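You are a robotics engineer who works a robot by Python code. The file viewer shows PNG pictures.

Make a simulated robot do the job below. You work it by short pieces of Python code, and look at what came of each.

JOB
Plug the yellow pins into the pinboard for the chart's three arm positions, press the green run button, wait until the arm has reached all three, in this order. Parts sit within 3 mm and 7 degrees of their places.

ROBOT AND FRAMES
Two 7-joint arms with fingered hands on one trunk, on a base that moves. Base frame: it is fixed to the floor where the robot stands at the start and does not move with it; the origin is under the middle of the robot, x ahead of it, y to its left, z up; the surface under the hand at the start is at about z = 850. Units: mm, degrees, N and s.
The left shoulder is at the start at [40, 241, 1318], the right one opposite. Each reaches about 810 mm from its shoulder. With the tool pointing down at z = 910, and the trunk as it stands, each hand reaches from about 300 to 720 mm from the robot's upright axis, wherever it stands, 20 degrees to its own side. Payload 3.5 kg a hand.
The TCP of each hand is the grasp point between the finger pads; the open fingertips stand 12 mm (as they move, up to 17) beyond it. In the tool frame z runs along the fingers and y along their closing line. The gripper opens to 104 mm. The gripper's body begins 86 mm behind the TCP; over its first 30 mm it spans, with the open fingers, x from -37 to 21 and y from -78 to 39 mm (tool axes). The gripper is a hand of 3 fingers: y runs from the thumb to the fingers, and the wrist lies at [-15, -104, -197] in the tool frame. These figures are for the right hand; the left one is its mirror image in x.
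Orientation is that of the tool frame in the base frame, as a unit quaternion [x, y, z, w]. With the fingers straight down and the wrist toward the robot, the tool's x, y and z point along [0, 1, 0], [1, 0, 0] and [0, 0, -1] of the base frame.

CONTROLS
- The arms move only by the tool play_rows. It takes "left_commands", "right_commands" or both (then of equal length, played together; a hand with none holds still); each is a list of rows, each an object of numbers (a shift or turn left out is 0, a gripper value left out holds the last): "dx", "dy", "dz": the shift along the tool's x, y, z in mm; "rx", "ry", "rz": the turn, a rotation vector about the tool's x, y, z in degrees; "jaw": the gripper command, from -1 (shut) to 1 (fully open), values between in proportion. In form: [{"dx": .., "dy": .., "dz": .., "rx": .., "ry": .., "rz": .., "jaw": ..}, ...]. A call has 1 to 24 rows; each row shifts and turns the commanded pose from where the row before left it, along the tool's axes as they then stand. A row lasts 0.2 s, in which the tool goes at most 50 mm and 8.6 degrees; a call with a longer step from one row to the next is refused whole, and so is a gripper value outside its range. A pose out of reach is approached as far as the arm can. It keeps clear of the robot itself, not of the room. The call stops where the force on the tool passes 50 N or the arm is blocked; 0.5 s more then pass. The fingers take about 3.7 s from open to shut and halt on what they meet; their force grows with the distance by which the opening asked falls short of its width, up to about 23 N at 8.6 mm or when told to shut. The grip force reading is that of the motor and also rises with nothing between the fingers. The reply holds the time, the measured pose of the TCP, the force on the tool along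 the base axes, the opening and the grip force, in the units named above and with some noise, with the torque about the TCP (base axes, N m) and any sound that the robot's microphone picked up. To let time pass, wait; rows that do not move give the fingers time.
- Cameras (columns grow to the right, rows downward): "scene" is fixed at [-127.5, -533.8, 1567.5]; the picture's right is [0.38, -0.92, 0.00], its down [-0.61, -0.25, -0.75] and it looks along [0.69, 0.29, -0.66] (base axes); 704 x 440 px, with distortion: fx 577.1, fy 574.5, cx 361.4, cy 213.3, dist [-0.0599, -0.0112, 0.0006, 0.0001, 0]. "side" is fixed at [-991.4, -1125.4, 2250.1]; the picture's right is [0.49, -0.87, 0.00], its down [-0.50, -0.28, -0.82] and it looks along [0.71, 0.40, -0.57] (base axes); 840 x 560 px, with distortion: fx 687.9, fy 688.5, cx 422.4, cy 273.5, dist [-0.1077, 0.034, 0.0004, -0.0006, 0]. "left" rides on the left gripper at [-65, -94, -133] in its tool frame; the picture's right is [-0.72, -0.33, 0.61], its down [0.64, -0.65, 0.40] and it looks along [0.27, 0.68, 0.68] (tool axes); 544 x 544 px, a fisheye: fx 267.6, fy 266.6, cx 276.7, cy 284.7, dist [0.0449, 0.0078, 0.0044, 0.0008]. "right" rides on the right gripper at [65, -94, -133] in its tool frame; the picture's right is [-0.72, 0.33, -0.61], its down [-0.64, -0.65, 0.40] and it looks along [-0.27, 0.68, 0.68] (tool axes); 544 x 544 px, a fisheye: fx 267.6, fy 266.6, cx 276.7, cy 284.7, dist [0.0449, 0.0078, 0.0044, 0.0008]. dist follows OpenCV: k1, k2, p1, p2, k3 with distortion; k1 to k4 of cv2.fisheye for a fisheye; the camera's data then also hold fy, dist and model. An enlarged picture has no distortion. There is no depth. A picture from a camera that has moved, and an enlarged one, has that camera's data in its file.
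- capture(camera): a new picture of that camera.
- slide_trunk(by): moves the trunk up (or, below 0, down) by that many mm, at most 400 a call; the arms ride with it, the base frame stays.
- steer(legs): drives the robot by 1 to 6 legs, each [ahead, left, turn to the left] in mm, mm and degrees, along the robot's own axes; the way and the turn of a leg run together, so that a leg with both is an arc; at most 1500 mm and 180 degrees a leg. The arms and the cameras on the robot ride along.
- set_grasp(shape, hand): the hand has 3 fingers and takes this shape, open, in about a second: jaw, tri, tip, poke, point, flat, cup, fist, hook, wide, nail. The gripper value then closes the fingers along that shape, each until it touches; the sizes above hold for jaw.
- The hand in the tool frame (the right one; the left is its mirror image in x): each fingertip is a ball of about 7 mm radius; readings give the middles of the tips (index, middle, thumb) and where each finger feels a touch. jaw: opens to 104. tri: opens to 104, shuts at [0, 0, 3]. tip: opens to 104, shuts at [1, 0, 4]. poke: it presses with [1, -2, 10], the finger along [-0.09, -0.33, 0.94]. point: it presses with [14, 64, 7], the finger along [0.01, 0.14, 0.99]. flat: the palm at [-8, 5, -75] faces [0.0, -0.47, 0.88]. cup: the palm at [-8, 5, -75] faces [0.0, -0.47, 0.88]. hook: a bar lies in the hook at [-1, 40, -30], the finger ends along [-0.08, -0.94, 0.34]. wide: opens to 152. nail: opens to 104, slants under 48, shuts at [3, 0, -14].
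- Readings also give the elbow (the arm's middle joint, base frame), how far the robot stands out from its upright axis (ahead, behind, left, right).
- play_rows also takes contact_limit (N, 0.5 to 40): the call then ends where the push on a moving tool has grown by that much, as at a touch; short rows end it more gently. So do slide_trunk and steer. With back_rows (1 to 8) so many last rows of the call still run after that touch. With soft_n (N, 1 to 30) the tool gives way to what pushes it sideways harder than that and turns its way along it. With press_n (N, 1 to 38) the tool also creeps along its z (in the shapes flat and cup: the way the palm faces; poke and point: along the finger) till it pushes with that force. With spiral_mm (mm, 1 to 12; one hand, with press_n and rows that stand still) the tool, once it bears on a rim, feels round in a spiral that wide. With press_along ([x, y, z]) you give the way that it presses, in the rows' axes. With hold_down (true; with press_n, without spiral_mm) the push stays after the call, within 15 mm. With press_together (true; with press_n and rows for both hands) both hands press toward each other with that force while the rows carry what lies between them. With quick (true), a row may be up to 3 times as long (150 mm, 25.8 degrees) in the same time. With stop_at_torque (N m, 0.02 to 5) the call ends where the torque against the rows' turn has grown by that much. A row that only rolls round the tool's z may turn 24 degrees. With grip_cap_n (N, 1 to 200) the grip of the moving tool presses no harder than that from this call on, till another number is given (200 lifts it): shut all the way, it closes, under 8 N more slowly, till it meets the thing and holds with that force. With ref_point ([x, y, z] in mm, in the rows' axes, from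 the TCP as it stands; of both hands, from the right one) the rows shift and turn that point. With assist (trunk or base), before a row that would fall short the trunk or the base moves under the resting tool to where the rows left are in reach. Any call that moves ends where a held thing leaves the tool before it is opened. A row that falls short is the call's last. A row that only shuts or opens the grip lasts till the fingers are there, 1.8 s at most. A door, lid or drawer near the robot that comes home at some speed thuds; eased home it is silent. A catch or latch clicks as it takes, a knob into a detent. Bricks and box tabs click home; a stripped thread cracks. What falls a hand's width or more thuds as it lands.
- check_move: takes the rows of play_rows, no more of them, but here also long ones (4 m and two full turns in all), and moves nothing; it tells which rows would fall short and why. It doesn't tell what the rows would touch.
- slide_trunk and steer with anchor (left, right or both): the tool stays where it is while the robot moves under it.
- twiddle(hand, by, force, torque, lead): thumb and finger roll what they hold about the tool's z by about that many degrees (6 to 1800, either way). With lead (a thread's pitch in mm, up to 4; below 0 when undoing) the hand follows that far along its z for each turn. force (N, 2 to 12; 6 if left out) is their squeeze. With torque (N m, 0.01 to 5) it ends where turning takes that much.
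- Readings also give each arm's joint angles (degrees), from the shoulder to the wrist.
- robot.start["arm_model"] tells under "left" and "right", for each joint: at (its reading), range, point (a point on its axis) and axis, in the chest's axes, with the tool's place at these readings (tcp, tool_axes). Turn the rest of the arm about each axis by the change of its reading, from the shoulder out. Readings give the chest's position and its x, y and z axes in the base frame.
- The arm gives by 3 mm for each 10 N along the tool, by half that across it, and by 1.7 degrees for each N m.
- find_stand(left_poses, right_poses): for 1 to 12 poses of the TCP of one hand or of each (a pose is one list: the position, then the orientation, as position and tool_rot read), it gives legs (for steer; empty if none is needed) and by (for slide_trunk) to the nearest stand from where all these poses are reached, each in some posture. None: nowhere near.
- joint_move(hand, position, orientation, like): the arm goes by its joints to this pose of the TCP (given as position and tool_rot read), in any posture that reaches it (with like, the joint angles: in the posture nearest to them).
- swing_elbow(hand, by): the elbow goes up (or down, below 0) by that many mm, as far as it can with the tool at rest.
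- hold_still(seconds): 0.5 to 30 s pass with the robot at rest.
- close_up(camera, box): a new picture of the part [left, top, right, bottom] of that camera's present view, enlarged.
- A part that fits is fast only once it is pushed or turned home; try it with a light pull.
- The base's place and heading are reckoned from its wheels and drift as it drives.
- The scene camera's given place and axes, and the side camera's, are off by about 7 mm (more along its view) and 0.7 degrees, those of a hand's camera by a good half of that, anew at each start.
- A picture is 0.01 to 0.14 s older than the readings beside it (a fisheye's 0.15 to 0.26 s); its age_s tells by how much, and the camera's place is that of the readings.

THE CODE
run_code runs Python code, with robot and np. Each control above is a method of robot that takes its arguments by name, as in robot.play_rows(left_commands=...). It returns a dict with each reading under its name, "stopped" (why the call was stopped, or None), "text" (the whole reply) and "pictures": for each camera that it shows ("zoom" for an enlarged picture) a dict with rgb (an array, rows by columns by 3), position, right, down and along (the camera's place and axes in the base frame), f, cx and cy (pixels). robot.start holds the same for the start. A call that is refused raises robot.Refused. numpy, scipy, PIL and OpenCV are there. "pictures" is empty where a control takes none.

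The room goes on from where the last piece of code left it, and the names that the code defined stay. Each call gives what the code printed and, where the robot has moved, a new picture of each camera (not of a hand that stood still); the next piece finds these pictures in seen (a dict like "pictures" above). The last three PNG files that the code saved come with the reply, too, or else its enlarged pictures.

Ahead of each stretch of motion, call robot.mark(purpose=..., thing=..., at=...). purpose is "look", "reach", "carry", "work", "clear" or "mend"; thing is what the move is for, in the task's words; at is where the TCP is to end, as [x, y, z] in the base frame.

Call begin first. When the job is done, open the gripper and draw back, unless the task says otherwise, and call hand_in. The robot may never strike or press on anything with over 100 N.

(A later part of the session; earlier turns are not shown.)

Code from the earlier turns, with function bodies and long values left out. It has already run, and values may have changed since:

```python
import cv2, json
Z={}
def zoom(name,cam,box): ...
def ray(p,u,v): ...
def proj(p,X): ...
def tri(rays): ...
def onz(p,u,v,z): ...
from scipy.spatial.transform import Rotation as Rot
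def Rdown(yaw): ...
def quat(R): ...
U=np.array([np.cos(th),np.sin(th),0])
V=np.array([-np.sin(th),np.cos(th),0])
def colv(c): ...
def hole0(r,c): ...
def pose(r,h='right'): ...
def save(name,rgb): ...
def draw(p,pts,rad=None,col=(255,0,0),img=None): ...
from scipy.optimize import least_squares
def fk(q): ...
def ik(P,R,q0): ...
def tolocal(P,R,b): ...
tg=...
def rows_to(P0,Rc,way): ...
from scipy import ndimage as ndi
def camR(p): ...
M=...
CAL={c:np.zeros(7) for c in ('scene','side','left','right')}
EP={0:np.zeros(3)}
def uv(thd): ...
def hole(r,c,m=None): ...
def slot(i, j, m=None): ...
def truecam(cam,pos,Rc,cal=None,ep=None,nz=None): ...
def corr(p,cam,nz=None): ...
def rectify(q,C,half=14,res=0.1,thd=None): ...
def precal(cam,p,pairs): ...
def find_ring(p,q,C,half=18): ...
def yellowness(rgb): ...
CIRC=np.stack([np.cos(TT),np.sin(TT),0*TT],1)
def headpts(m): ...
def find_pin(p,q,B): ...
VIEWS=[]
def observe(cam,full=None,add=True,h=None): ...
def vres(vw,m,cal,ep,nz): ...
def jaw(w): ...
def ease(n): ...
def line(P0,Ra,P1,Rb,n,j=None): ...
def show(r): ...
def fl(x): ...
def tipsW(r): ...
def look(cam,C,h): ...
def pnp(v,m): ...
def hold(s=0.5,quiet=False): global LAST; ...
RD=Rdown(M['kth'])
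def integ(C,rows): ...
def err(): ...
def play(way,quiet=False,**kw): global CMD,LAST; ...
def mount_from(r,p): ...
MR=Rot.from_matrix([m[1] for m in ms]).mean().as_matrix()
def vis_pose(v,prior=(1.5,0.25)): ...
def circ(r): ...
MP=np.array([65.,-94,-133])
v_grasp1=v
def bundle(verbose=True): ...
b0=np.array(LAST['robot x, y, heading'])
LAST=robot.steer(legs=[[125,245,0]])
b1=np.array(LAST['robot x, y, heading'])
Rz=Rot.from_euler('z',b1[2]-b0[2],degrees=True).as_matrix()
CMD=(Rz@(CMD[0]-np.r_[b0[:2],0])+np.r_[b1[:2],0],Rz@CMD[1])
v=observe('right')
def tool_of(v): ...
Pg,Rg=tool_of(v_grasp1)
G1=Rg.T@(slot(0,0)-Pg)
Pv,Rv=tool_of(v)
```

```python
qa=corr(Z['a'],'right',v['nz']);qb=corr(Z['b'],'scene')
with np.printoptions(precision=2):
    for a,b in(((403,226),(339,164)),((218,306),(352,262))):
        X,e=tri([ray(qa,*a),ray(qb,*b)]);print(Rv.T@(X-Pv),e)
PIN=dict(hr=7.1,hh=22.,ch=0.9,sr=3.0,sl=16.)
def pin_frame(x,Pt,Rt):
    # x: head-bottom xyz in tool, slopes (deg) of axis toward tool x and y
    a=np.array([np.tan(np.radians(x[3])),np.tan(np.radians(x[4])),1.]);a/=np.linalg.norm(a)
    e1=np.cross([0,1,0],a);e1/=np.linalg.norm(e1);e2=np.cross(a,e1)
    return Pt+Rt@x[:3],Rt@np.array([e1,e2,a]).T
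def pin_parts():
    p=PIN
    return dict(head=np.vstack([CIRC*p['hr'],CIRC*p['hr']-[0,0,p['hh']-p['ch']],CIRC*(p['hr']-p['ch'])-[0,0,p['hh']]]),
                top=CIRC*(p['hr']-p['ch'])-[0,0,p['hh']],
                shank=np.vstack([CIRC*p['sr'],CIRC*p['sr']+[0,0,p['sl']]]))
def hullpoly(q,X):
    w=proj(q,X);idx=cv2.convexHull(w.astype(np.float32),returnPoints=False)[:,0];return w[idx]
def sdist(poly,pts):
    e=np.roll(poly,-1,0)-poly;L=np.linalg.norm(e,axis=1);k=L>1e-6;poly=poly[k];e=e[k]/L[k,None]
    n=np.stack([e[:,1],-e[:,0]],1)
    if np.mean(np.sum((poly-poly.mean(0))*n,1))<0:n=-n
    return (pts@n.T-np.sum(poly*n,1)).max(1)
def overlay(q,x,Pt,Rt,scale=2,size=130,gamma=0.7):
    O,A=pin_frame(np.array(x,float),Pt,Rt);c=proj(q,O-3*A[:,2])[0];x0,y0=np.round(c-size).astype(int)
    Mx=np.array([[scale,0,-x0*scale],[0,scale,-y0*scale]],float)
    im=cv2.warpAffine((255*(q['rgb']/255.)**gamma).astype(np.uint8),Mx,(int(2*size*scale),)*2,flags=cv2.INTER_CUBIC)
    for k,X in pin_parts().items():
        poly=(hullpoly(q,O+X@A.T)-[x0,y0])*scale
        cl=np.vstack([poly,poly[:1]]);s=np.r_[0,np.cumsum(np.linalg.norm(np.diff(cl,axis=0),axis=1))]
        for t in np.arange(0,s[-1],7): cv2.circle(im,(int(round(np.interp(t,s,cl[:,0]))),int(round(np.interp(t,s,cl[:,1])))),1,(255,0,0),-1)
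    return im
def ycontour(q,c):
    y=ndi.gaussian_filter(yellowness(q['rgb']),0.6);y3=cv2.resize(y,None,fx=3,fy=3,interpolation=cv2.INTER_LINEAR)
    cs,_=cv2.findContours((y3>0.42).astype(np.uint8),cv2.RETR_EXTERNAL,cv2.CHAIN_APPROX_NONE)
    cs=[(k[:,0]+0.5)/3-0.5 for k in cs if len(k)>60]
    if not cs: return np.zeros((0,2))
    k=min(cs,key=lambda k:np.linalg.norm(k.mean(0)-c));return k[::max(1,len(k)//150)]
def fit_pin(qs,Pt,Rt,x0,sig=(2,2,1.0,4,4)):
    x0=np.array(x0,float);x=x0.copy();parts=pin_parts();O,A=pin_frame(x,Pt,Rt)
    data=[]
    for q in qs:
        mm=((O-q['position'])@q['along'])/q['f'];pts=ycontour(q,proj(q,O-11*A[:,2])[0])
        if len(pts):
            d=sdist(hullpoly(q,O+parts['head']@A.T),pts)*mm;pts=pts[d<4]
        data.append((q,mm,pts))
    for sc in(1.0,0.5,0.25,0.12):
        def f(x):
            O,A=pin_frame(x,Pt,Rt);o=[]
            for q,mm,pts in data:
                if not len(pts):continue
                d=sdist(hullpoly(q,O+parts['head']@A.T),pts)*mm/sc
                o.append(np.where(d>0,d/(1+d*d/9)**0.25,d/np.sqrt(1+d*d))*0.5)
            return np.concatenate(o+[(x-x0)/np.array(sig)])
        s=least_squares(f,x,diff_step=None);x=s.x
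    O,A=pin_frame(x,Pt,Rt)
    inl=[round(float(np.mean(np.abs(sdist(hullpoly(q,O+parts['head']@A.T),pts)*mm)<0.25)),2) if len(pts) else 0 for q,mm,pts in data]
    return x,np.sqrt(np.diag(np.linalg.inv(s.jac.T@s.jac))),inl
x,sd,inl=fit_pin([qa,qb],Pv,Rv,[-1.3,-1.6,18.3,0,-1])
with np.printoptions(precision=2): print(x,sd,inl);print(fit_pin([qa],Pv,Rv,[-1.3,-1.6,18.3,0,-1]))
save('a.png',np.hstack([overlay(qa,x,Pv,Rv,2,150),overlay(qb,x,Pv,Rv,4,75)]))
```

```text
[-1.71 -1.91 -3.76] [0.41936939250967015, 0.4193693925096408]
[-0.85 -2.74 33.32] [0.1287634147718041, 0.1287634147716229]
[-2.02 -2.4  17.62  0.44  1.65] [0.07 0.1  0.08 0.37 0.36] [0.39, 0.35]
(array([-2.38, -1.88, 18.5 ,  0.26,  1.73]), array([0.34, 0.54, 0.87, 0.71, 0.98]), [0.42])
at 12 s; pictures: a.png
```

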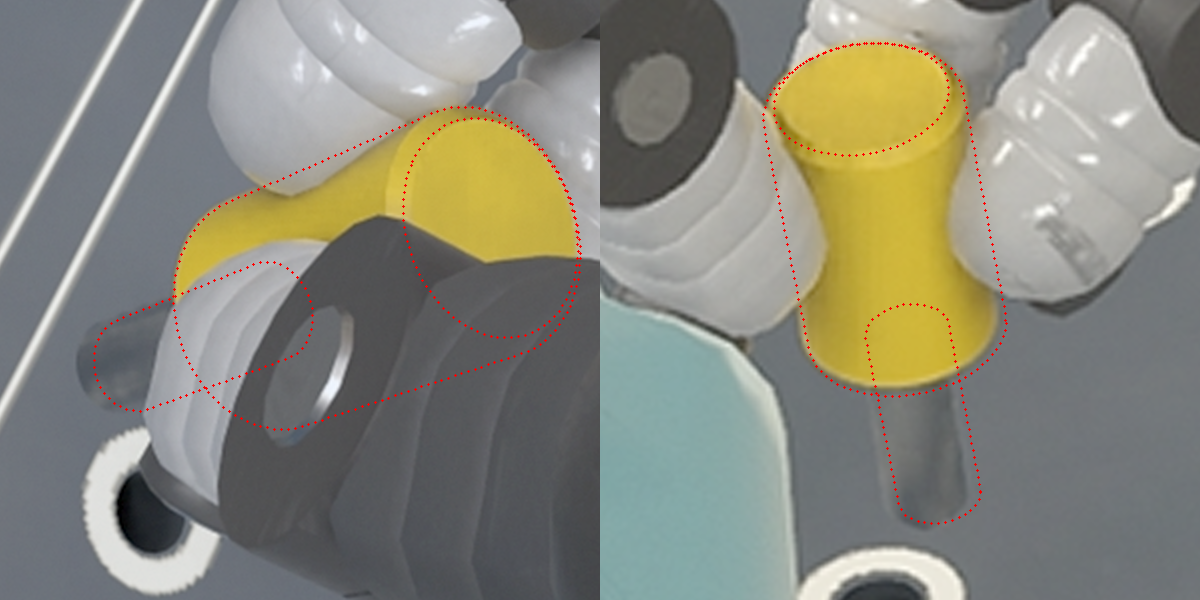

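```python
PIN.update(hr=7.0,hh=22.,ch=0.7,sr=3.0,sl=18.,tl=2.0,tr=1.6)
def pin_parts():
    p=PIN
    return dict(head=np.vstack([CIRC*p['hr'],CIRC*p['hr']-[0,0,p['hh']-p['ch']],CIRC*(p['hr']-p['ch'])-[0,0,p['hh']]]),
                top=CIRC*p['hr']-[0,0,p['hh']-p['ch']],
                shank=np.vstack([CIRC*p['sr'],CIRC*p['sr']+[0,0,p['sl']-p['tl']],CIRC*p['tr']+[0,0,p['sl']]]))
def edge_pts(q,O,A,rng_mm):
    parts=pin_parts();mm=((O-q['position'])@q['along'])/q['f']
    if '_lab' not in q:
        q['_lab']=ndi.gaussian_filter(cv2.cvtColor(np.ascontiguousarray(q['rgb']),cv2.COLOR_RGB2LAB).astype(np.float32),(0.7,0.7,0));q['_y']=ndi.gaussian_filter(yellowness(q['rgb']),0.7)
    lab,Y=q['_lab'],q['_y'];hp=hullpoly(q,O+parts['head']@A.T);out={}
    for k,X in parts.items():
        poly=hullpoly(q,O+X@A.T);cl=np.vstack([poly,poly[:1]]);s=np.r_[0,np.cumsum(np.linalg.norm(np.diff(cl,axis=0),axis=1))]
        t=np.arange(0,s[-1],0.6/mm);g=lambda t:np.stack([np.interp(t%s[-1],s,cl[:,0]),np.interp(t%s[-1],s,cl[:,1])],1)
        c=g(t);tn=g(t+1)-g(t-1);tn/=np.linalg.norm(tn,axis=1)[:,None];n=np.stack([tn[:,1],-tn[:,0]],1)
        if np.mean(np.sum((c-c.mean(0))*n,1))<0:n=-n
        o=np.arange(-rng_mm/mm-2.5,rng_mm/mm+2.51,0.25);pts=[]
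        for ci,ni,ti in zip(c,n,tn):
            if k=='shank' and sdist(hp,ci[None])[0]*mm<1.0: continue
            L=ci+o[:,None]*ni
            pr=np.mean([np.stack([ndi.map_coordinates(lab[...,j],(L+e*ti).T[::-1],order=1) for j in range(3)],1) for e in(-1.5,0,1.5)],0)
            yy=ndi.map_coordinates(Y,L.T[::-1],order=1);d=np.gradient(pr,axis=0)*4
            gm=-d[:,2] if k=='head' else (-d[:,0] if k=='top' else np.linalg.norm(d*[1,2,2],axis=1))
            i=10+int(gm[10:-10].argmax())
            if i in(10,len(o)-11):continue
            if k=='head' and not(yy[i-10]>0.45 and yy[i+10]<0.35):continue
            if k=='top' and not(yy[i-10]>0.45 and yy[i+10]>0.45 and gm[i]>1.5 and sdist(hp,ci[None])[0]*mm<-1):continue
            if k=='shank' and not(gm[i]>1.5 and max(yy[i-10],yy[i+10])<0.3 and pr[i-10,0]<150):continue
            pts.append(L[i])
        out[k]=np.array(pts).reshape(-1,2)
    return mm,out
def fit_pin(qs,Pt,Rt,x0,sig=(2,2,1.0,4,4),steps=((2.5,1.0),(1.5,0.5),(1.0,0.3),(0.7,0.2),(0.6,0.15))):
    x0=np.array(x0,float);parts=pin_parts();x=np.r_[x0,np.zeros(2*(len(qs)-1))]
    def sh(q,x,i):
        if i==0:return q
        mm=((Pt-q['position'])@q['along'])/q['f'];q2=dict(q);q2['cx']=q['cx']+x[3+2*i]/mm;q2['cy']=q['cy']+x[4+2*i]/mm;return q2
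    for rg,sc in steps:
        O,A=pin_frame(x,Pt,Rt);data=[edge_pts(sh(q,x,i),O,A,rg) for i,q in enumerate(qs)]
        def f(x):
            O,A=pin_frame(x,Pt,Rt);o=[]
            for i,(mm,e) in enumerate(data):
                for k,pts in e.items():
                    if not len(pts):continue
                    d=sdist(hullpoly(sh(qs[i],x,i),O+parts[k]@A.T),pts)*mm/sc
                    o.append(d/np.sqrt(1+d*d)*0.7)
            return np.concatenate(o+[(x[:5]-x0)/np.array(sig),x[5:]/0.3])
        s=least_squares(f,x);x=s.x
    return x[:5],np.sqrt(np.diag(np.linalg.inv(s.jac.T@s.jac)))[:5],x[5:],[{k:len(p) for k,p in e.items()} for _,e in data]
def tip_of(x): 
    O,A=pin_frame(np.array(x,float),np.zeros(3),np.eye(3));return O+A[:,2]*PIN['sl']
res=fit_pin([qa,qb],Pv,Rv,[-1.3,-1.6,18.3,0,0]);x=res[0]
with np.printoptions(precision=2):
    print(res,tip_of(x));r1=fit_pin([qa],Pv,Rv,[-1.3,-1.6,18.3,0,0]);print(r1,tip_of(r1[0]))
save('a.png',np.hstack([overlay(qa,x,Pv,Rv,2,150),overlay(qb,x,Pv,Rv,4,75)]))
```

```text
(array([-1.49, -2.77, 17.84,  1.97,  0.25]), array([0.11, 0.16, 0.22, 0.13, 0.13]), array([ 0.07, -0.1 ]), [{'head': 44, 'top': 9, 'shank': 23}, {'head': 79, 'top': 20, 'shank': 34}]) [-0.87 -2.69 35.82]
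(array([-1.55, -2.69, 17.98,  1.97,  0.14]), array([0.29, 0.44, 0.66, 0.2 , 0.34]), array([], dtype=float64), [{'head': 45, 'top': 9, 'shank': 22}]) [-0.93 -2.64 35.97]
at 12 s; pictures: a.png
```

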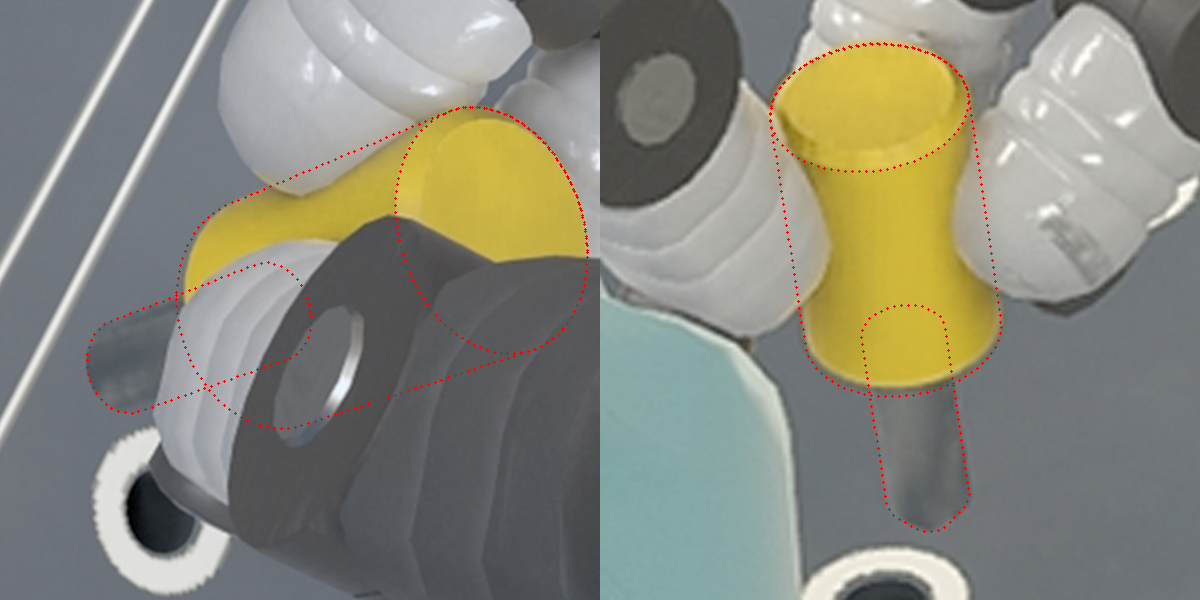

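```python
def hand_for(x,tipW):
    O,A=pin_frame(np.array(x,float),np.zeros(3),np.eye(3))
    Rt=RD@A.T
    return np.array(tipW)-Rt@tip_of(x),Rt
def curve(C,P1,R1,lift0,lift1,n,j=None,j_from=0):
    P0,Ra=C;B=[P0,P0+[0,0,lift0],P1+[0,0,lift1],P1]
    t=np.linspace(0,1,400)[:,None];X=(1-t)**3*B[0]+3*(1-t)**2*t*B[1]+3*(1-t)*t*t*B[2]+t**3*B[3]
    s=np.r_[0,np.cumsum(np.linalg.norm(np.diff(X,axis=0),axis=1))]
    if n is None: n=max(5,int(np.ceil(s[-1]*1.5/48)))
    rv=Rot.from_matrix(R1@Ra.T).as_rotvec()
    return [(np.array([np.interp(e*s[-1],s,X[:,k]) for k in range(3)]),Rot.from_rotvec(rv*e).as_matrix()@Ra,j if i>=j_from else None) for i,e in enumerate(ease(n))]
def measure(x0,target,cams=('scene',)):
    global CMD
    v=observe('right',add=False);Pv,Rv=vis_pose(v)
    with np.printoptions(precision=2): print('vis-cmd',Pv-CMD[0],Rot.from_matrix(Rv@CMD[1].T).as_rotvec(degrees=True),'nz',v['nz'])
    p,_=look('right',Pv-[0,0,15],45);qs=[corr(p,'right',v['nz'])]
    for c in cams: qs.append(look(c,Pv-[0,0,15],37 if c!='left' else 45)[1])
    r1=fit_pin(qs[:1],Pv,Rv,x0);res=fit_pin(qs,Pv,Rv,r1[0],steps=((1.5,0.5),(1.0,0.3),(0.7,0.2),(0.6,0.15)))
    with np.printoptions(precision=2):
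        for r_ in(r1,res):
            O,A=pin_frame(r_[0],Pv,Rv);print(r_,'\n   tip-hole',Pv+Rv@tip_of(r_[0])-hole(*target),'tilt',np.degrees(A[:2,2]))
    ims=[]
    for i,q in enumerate(qs):
        q2=dict(q);q2['rgb']=draw(q,[hole(*target)],col=(0,255,0));ims.append(overlay(q2,res[0],Pv,Rv,*((1.5,200) if i==0 else(3,100))))
    save('a.png',np.hstack(ims))
    return v,Pv,Rv,res[0]
RD=Rdown(M['bth']);CMD=(Pv,Rv)
target=(1,3)
P1,R1=hand_for(x,hole(*target)+[0,0,6])
way=curve(CMD,P1,R1,0,20,None);way+=[way[-1]]*2
r=play(way)
v,Pv,Rv,x=measure(x,target)
```

```text
clock: 13.2
right_position: [615.4, 27.5, 925.5]
right_tool_rot: [0.839, 0.544, -0.015, 0.007]
right_wrist_force: [0.8, -0.1, -1.1]
right_mean force: [0.07, 0.27, -0.53]
right_moment: [-0.03, 0.0, 0.0]
right_gripper_width: 3.7
right_finger_force: 15.6
right_shape: jaw
right_fingertips: [[5.7, 0.2, 1.0], [-13.0, 13.3, 5.4], [-1.7, -7.5, 1.3]]
right_touch: [[0.7, 0.3, 5.1], [-10.7, 10.0, 6.3], -]
right_joint angles: [31.0, 27.4, -42.2, 101.4, 5.0, -89.1, 63.3]
right_elbow: [306.0, -118.0, 1082.3]
right joints allow a turn about the tool's z of: [120.0, -160.0]
robot x, y, heading: [118.8, 246.8, 0.0]
chest position: [139.2, 245.8, 1318.5]
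chest axes: [[0.9985, -0.0027, -0.0552], [0.0027, 1.0, 0.0001], [0.0552, -0.0002, 0.9985]]
meas-cmd [-4.39 -2.18 -0.18] [ 0.09 -0.02 -0.24]
right holes 36 pins 0 plugged 0 zooms 5
vis-cmd [-1.06 -1.47  1.01] [ 0.11 -0.03 -0.02] nz [ 0.63 -1.87  0.84  0.01 -0.1   0.04]
(array([-0.88, -1.06, 17.75,  2.11,  1.76]), array([0.8 , 0.93, 0.95, 2.99, 3.28]), array([], dtype=float64), [{'head': 0, 'top': 0, 'shank': 24}]) 
   tip-hole [ 1.22 -1.69  7.07] tilt [ 1.47 -0.38]
(array([-0.8 , -0.77, 18.76,  0.14,  2.82]), array([0.29, 0.3 , 0.32, 1.18, 0.79]), array([ 0.11, -0.  ]), [{'head': 0, 'top': 0, 'shank': 20}, {'head': 8, 'top': 0, 'shank': 23}]) 
   tip-hole [ 1.55 -2.46  6.08] tilt [ 1.65 -2.6 ]
at 13 s; pictures: scene, right, side, a.png
```

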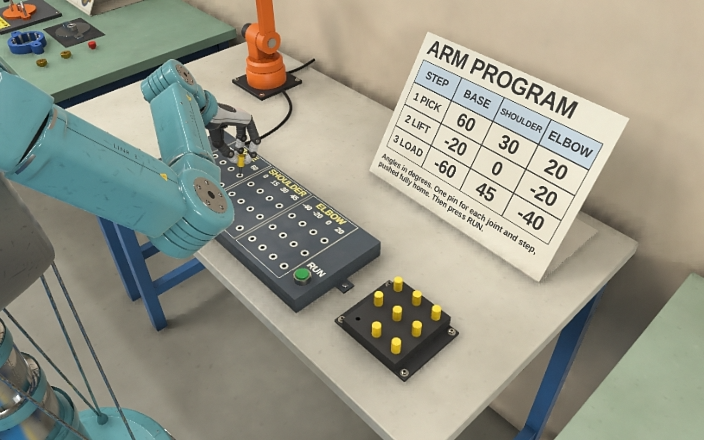

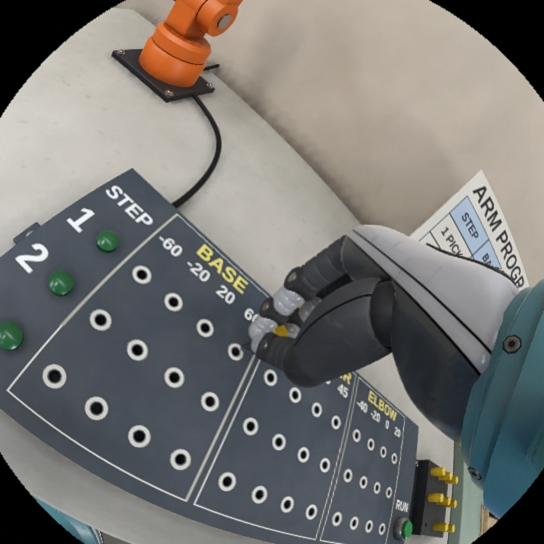

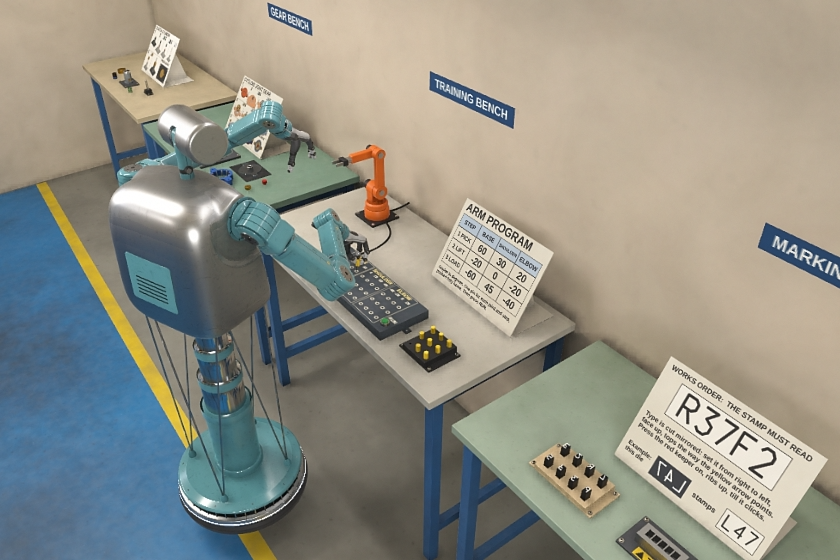

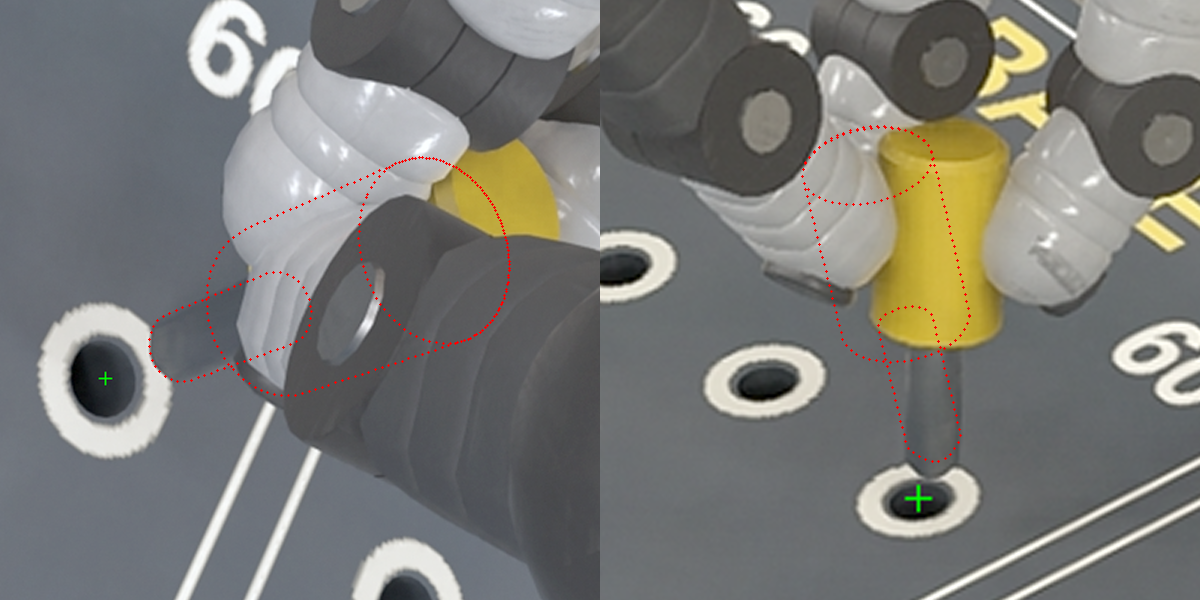

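```python
p,_=look('right',Pv-[0,0,15],45);qa=corr(p,'right',v['nz']);qb=look('scene',Pv-[0,0,15],37)[1];qc=look('side',Pv-[0,0,15],37)[1];qd=look('left',Pv-[0,0,15],45)[1]
best=[]
for x0 in ([-4,1,19,8,-7],[-4,2,19,5,-8],[-3,1,19,10,-5],[-5,1,19,8,-10],[-3,2,19,4,-10]):
    res=fit_pin([qa,qb,qc],Pv,Rv,x0,sig=(4,4,3,8,8))
    with np.printoptions(precision=2): print(res,tip_of(res[0]))
    best.append((sum(sum(e.values()) for e in res[3]),res))
res=max(best,key=lambda b:b[0])[1];x=res[0]
print(Pv+Rv@tip_of(x)-hole(*target))
save('a.png',np.vstack([np.hstack([overlay(qa,x,Pv,Rv,1.5,160),overlay(qb,x,Pv,Rv,3,80)]),np.hstack([overlay(qc,x,Pv,Rv,4,60),overlay(qd,x,Pv,Rv,2,120)])]))
```

```text
(array([-2.28,  2.29, 18.45,  5.48, -8.03]), array([0.11, 0.15, 0.17, 0.33, 0.25]), array([ 0.07, -0.1 ,  0.13, -0.2 ]), [{'head': 17, 'top': 1, 'shank': 30}, {'head': 74, 'top': 2, 'shank': 33}, {'head': 67, 'top': 1, 'shank': 34}]) [-0.58 -0.22 36.19]
(array([ -3.81,   1.27,  18.37,  -0.86, -12.62]), array([0.12, 0.16, 0.17, 0.21, 0.19]), array([ 0.02, -0.09,  0.12, -0.1 ]), [{'head': 17, 'top': 1, 'shank': 14}, {'head': 75, 'top': 19, 'shank': 47}, {'head': 70, 'top': 21, 'shank': 47}]) [-4.08 -2.66 35.93]
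(array([-2.28,  2.29, 18.45,  5.43, -8.06]), array([0.11, 0.15, 0.17, 0.33, 0.25]), array([ 0.08, -0.1 ,  0.13, -0.21]), [{'head': 17, 'top': 1, 'shank': 29}, {'head': 74, 'top': 2, 'shank': 33}, {'head': 67, 'top': 1, 'shank': 34}]) [-0.59 -0.22 36.19]
(array([ -3.82,   1.26,  18.36,  -0.82, -12.54]), array([0.12, 0.16, 0.17, 0.22, 0.19]), array([ 0.03, -0.12,  0.13, -0.11]), [{'head': 17, 'top': 1, 'shank': 13}, {'head': 78, 'top': 19, 'shank': 47}, {'head': 69, 'top': 21, 'shank': 49}]) [-4.07 -2.65 35.93]
(array([ -1.17,   3.12,  19.59,   0.79, -11.42]), array([0.11, 0.15, 0.21, 0.25, 0.2 ]), array([-0.16,  0.13, -0.03,  0.12]), [{'head': 5, 'top': 0, 'shank': 31}, {'head': 68, 'top': 20, 'shank': 38}, {'head': 66, 'top': 20, 'shank': 39}]) [-0.93 -0.44 37.23]
[-2.3 -4.3  7. ]
at 13 s; pictures: a.png
```

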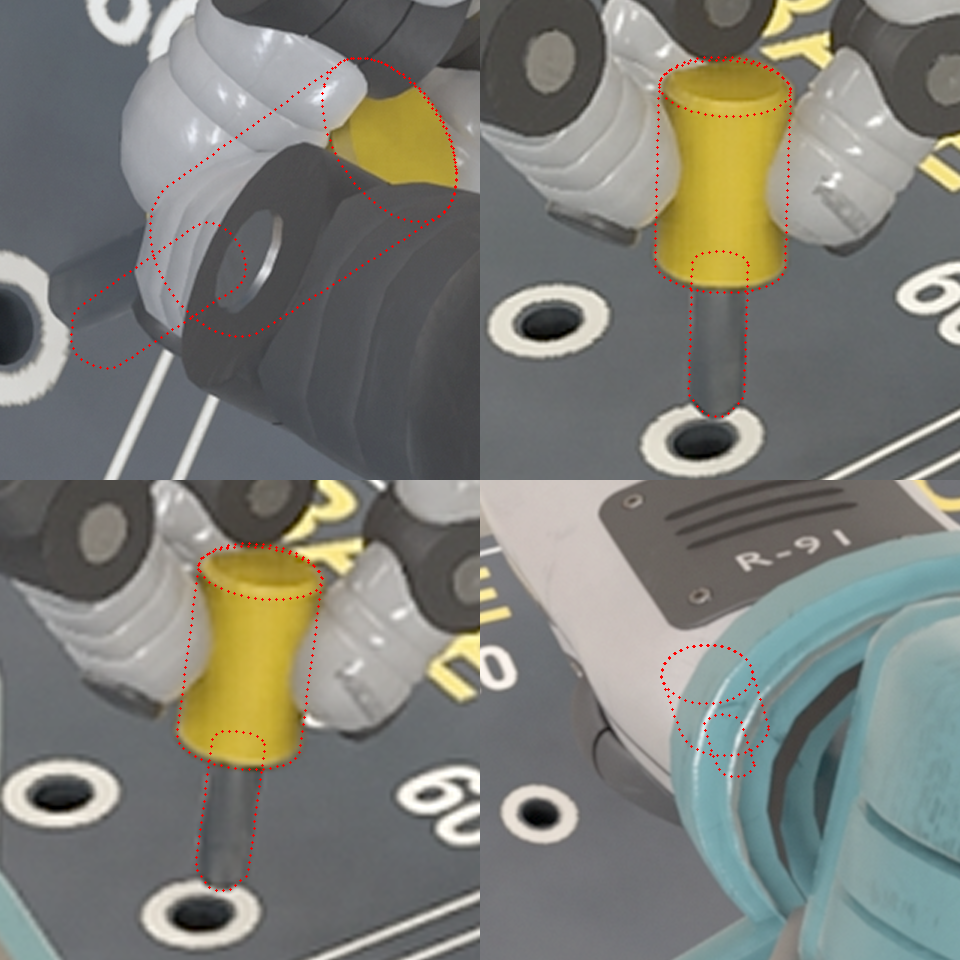

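```python
print([q['age_s'] for q in(qa,qb,qc)])
xA=best[0][1][0];xB=best[4][1][0];tp=Pv+np.array(LAST['right_fingertips'])@Rv.T
def wt(q):
    q2={k:v for k,v in q.items() if k[0]!='_'};q2['rgb']=draw(q,tp,7,col=(0,0,255));return q2
save('a.png',np.vstack([np.hstack([overlay(f(qa),xx,Pv,Rv,1.5,160),overlay(f(qb),xx,Pv,Rv,3,80),overlay(f(qc),xx,Pv,Rv,4,60)]) for xx,f in((xA,lambda q:q),(xB,wt))]))
with np.printoptions(precision=2):
    for x0 in (xA,xB): print(fit_pin([qa],Pv,Rv,x0,sig=(4,4,1,8,8)));print(fit_pin([qb,qc],Pv,Rv,x0,sig=(4,4,3,8,8)))
```

```text
[0.245, 0.114, 0.08]
(array([-2.29,  2.22, 18.67,  6.33, -8.99]), array([0.48, 0.68, 0.96, 0.62, 0.71]), array([], dtype=float64), [{'head': 16, 'top': 0, 'shank': 33}])
(array([ -1.15,   2.92,  19.72,   0.69, -11.51]), array([2.21, 1.21, 1.72, 0.35, 0.27]), array([ 0.1 , -0.05]), [{'head': 70, 'top': 20, 'shank': 38}, {'head': 68, 'top': 20, 'shank': 38}])
(array([-2.82,  3.03, 19.78,  6.85, -9.66]), array([0.47, 0.67, 0.95, 0.59, 0.74]), array([], dtype=float64), [{'head': 16, 'top': 0, 'shank': 35}])
(array([ -0.14,   3.48,  20.5 ,   0.53, -11.65]), array([2.19, 1.19, 1.7 , 0.35, 0.26]), array([ 0.17, -0.06]), [{'head': 74, 'top': 18, 'shank': 37}, {'head': 67, 'top': 22, 'shank': 38}])
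at 13 s; pictures: a.png
```

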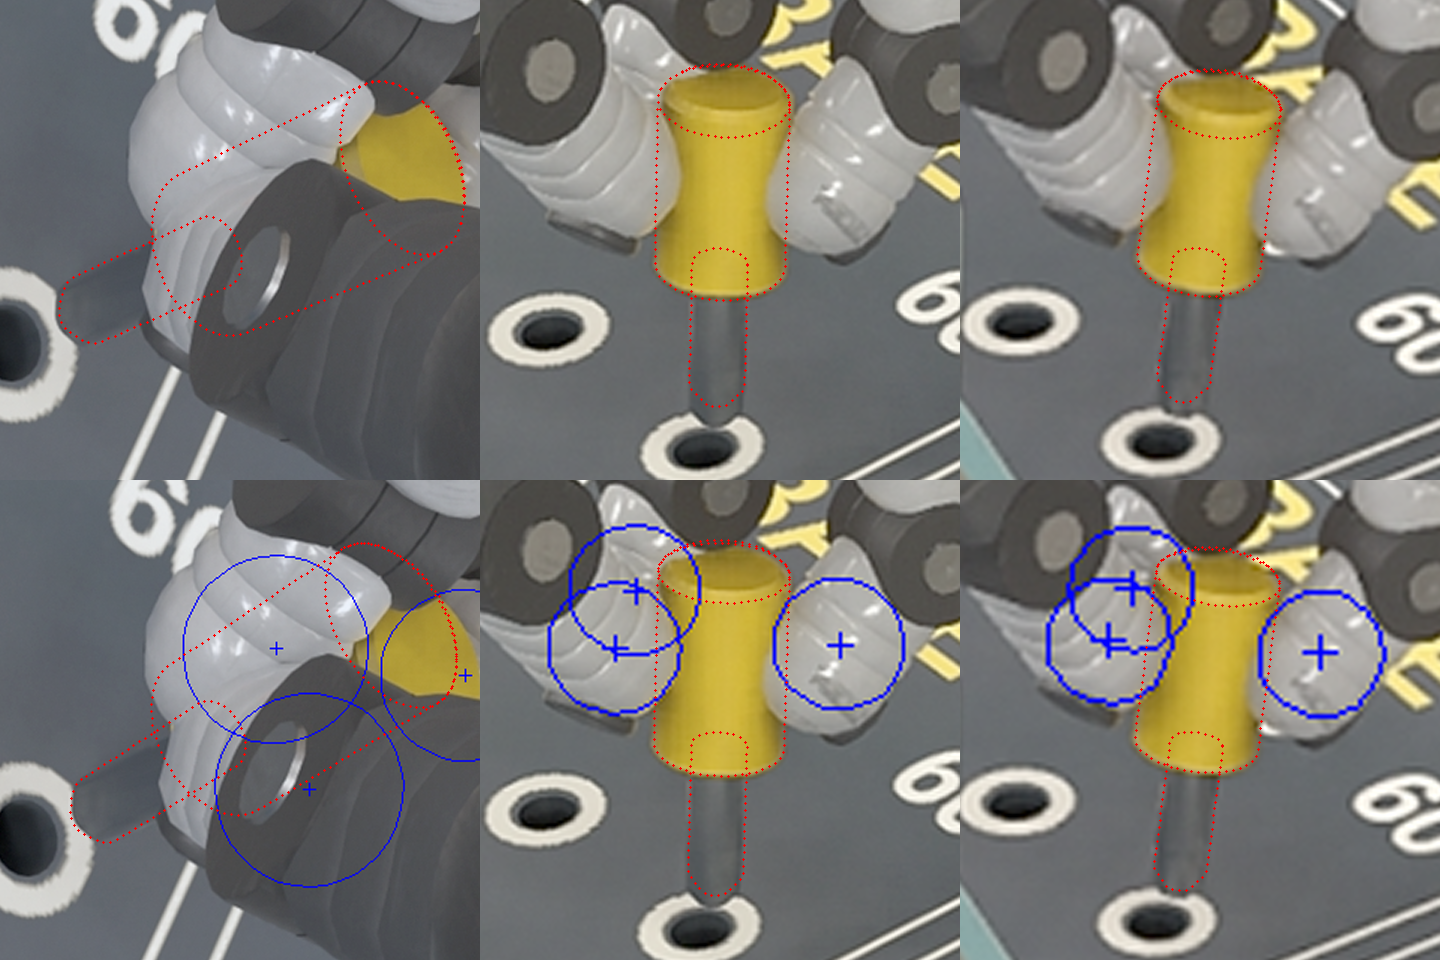

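```python
xe=np.array([-3.4,1.6,18.5,1.5,-11.5])
P1,R1=hand_for(xe,hole(*target)+[0,0,3.5])
way=line(*CMD,P1,R1,2);way+=[way[-1]]*2
robot.mark(purpose='carry',thing='yellow pin to step 1 BASE 60',at=fl(P1-[0,0,21.5]))
r=play(way)
v,Pv,Rv,x=measure(xe,target,cams=('scene','side'))
```

```text
clock: 14.5
right_position: [608.7, 33.0, 922.6]
right_tool_rot: [0.835, 0.541, 0.045, 0.091]
right_wrist_force: [-1.0, -0.4, 0.5]
right_mean force: [-0.16, -0.25, 0.09]
right_moment: [0.0, 0.0, -0.04]
right_gripper_width: 1.6
right_finger_force: 19.1
right_shape: jaw
right_fingertips: [[6.2, -1.1, 1.6], [-11.5, 12.1, 6.2], [-2.1, -7.2, 1.5]]
right_touch: [-, [-9.0, 9.1, 6.5], [0.2, -2.6, 2.0]]
right_joint angles: [26.5, 28.7, -47.9, 106.2, -10.0, -85.8, 71.5]
right_elbow: [284.7, -120.8, 1072.4]
right joints allow a turn about the tool's z of: [160.0, -250.0]
robot x, y, heading: [118.8, 246.8, 0.0]
chest position: [138.5, 245.8, 1318.5]
chest axes: [[0.9985, -0.0027, -0.0552], [0.0027, 1.0, 0.0], [0.0552, -0.0001, 0.9985]]
meas-cmd [-4.42 -1.58 -0.53] [ 0.09 -0.12 -0.11]
right holes 35 pins 0 plugged 0 zooms 5
vis-cmd [-0.67 -0.38  0.69] [-0.02 -0.01 -0.07] nz [ 0.8  -2.12  0.86 -0.13  0.04  0.01]
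(array([ -4.11,  -0.19,  18.8 ,   1.58, -12.23]), array([0.44, 0.62, 0.89, 0.53, 0.79]), array([], dtype=float64), [{'head': 18, 'top': 0, 'shank': 32}]) 
   tip-hole [-2.71 -0.25  3.56] tilt [-0.63  0.35]
(array([ -3.54,  -1.02,  17.59,   1.05, -11.12]), array([0.1 , 0.13, 0.16, 0.19, 0.16]), array([ 0.16, -0.09, -0.1 , -0.12]), [{'head': 18, 'top': 0, 'shank': 32}, {'head': 60, 'top': 21, 'shank': 43}, {'head': 56, 'top': 20, 'shank': 42}]) 
   tip-hole [-3.18  0.44  4.57] tilt [ 0.18 -0.58]
at 14 s; pictures: scene, right, side, a.png
```

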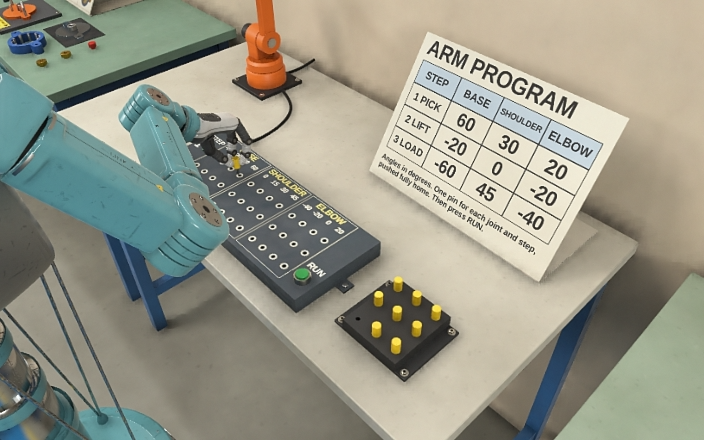

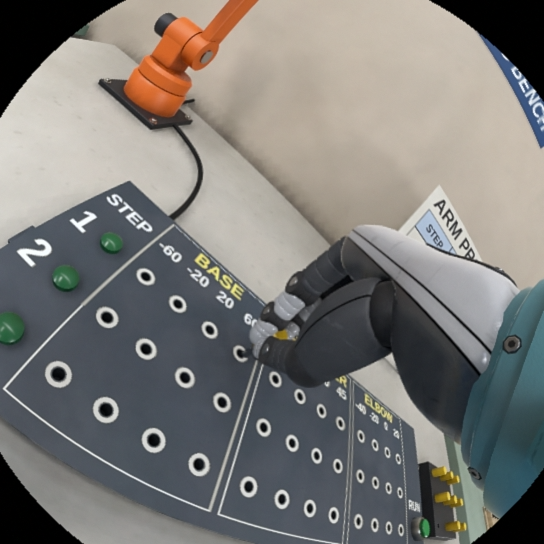

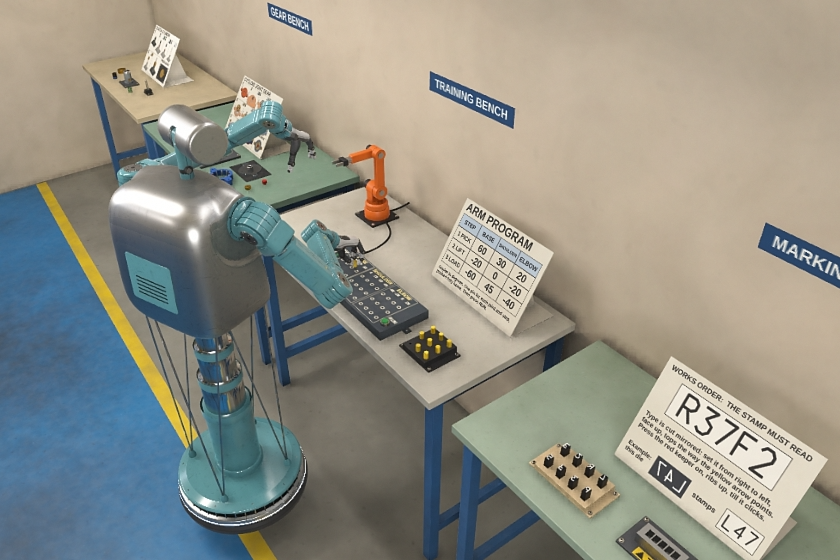

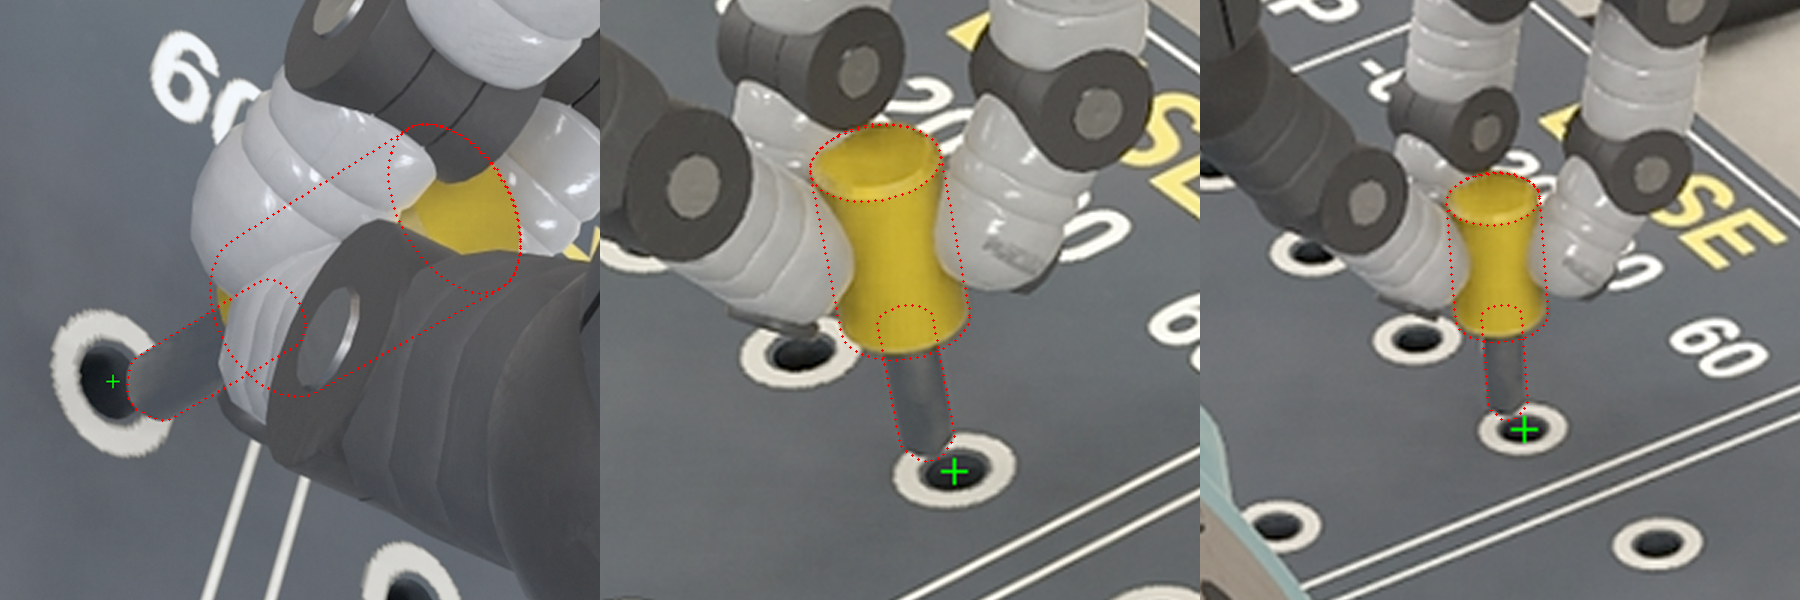

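```python
e=Pv+Rv@tip_of(x)-hole(*target)
C0=CMD[0]-e;Rc=CMD[1]
robot.mark(purpose='work',thing='yellow pin into step 1 BASE 60',at=fl(C0-[0,0,18]))
r=play([(C0+[0,0,h],Rc) for h in (2.5,-1,-5,-10,-14,-17,-19)],contact_limit=12)
hold(0.5)
v,Pv,Rv,x=measure(x,target,cams=('scene','side'))
```

```text
clock: 16.2
right_position: [614.0, 32.9, 900.7]
right_tool_rot: [0.835, 0.541, 0.045, 0.091]
right_wrist_force: [0.5, -0.1, 3.3]
right_moment: [0.03, -0.01, -0.05]
right_gripper_width: 0.0
right_finger_force: 18.2
right_shape: jaw
right_fingertips: [[7.3, -1.0, 2.5], [-13.9, 10.0, 5.1], [-1.0, -8.4, 2.6]]
right_touch: [-, [-11.1, 7.0, 5.9], [-0.1, -3.2, 3.0]]
right_joint angles: [25.6, 27.7, -48.5, 101.8, -11.6, -81.8, 73.0]
right_elbow: [280.9, -116.6, 1070.3]
right joints allow a turn about the tool's z of: [150.0, -240.0]
robot x, y, heading: [118.8, 246.8, 0.0]
chest position: [138.5, 246.0, 1318.6]
chest axes: [[0.9985, -0.0027, -0.0551], [0.0027, 1.0, -0.0001], [0.0551, 0.0, 0.9985]]
meas-cmd [-2.3  -1.24  1.13] [ 0.09 -0.12 -0.11]
clock: 16.7
right_position: [613.5, 32.5, 900.5]
right_tool_rot: [0.836, 0.54, 0.043, 0.091]
right_wrist_force: [-1.5, 0.2, 4.4]
right_mean force: [0.3, 0.43, 2.25]
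right_moment: [-0.08, 0.02, 0.0]
right_gripper_width: 0.0
right_finger_force: 22.5
right_shape: jaw
right_fingertips: [[6.3, -2.7, 1.8], [-10.8, 13.2, 6.9], [-1.7, -6.7, 2.1]]
right_touch: [[1.7, 0.6, 3.3], [-7.9, 9.6, 6.0], [-0.3, -4.2, 1.8]]
right_joint angles: [25.6, 27.7, -48.5, 101.8, -11.7, -81.8, 73.0]
right_elbow: [280.9, -116.6, 1070.3]
robot x, y, heading: [118.8, 246.8, 0.0]
chest position: [138.3, 245.9, 1318.5]
chest axes: [[0.9985, -0.0028, -0.055], [0.0028, 1.0, -0.0001], [0.055, -0.0001, 0.9985]]
right holes 34 pins 0 plugged 0 zooms 4
vis-cmd [-0.02 -0.16  1.64] [ 0.02  0.02 -0.1 ] nz [ 0.64 -0.38  0.78  0.02  0.1   0.02]
(array([-3.8 , -1.62, 17.69,  3.16, -9.3 ]), array([0.68, 0.87, 0.91, 2.44, 3.22]), array([], dtype=float64), [{'head': 8, 'top': 0, 'shank': 2}]) 
   tip-hole [  0.78   0.6  -18.24] tilt [2.66 0.62]
(array([ -3.68,  -1.29,  18.16,   4.5 , -10.09]), array([0.18, 0.19, 0.18, 0.19, 0.2 ]), array([ 0.23, -0.11, -0.11, -0.13]), [{'head': 9, 'top': 0, 'shank': 4}, {'head': 78, 'top': 21, 'shank': 15}, {'head': 78, 'top': 20, 'shank': 21}]) 
   tip-hole [  1.15   1.01 -18.63] tilt [2.47 2.15]
at 17 s; pictures: scene, right, side, a.png
```

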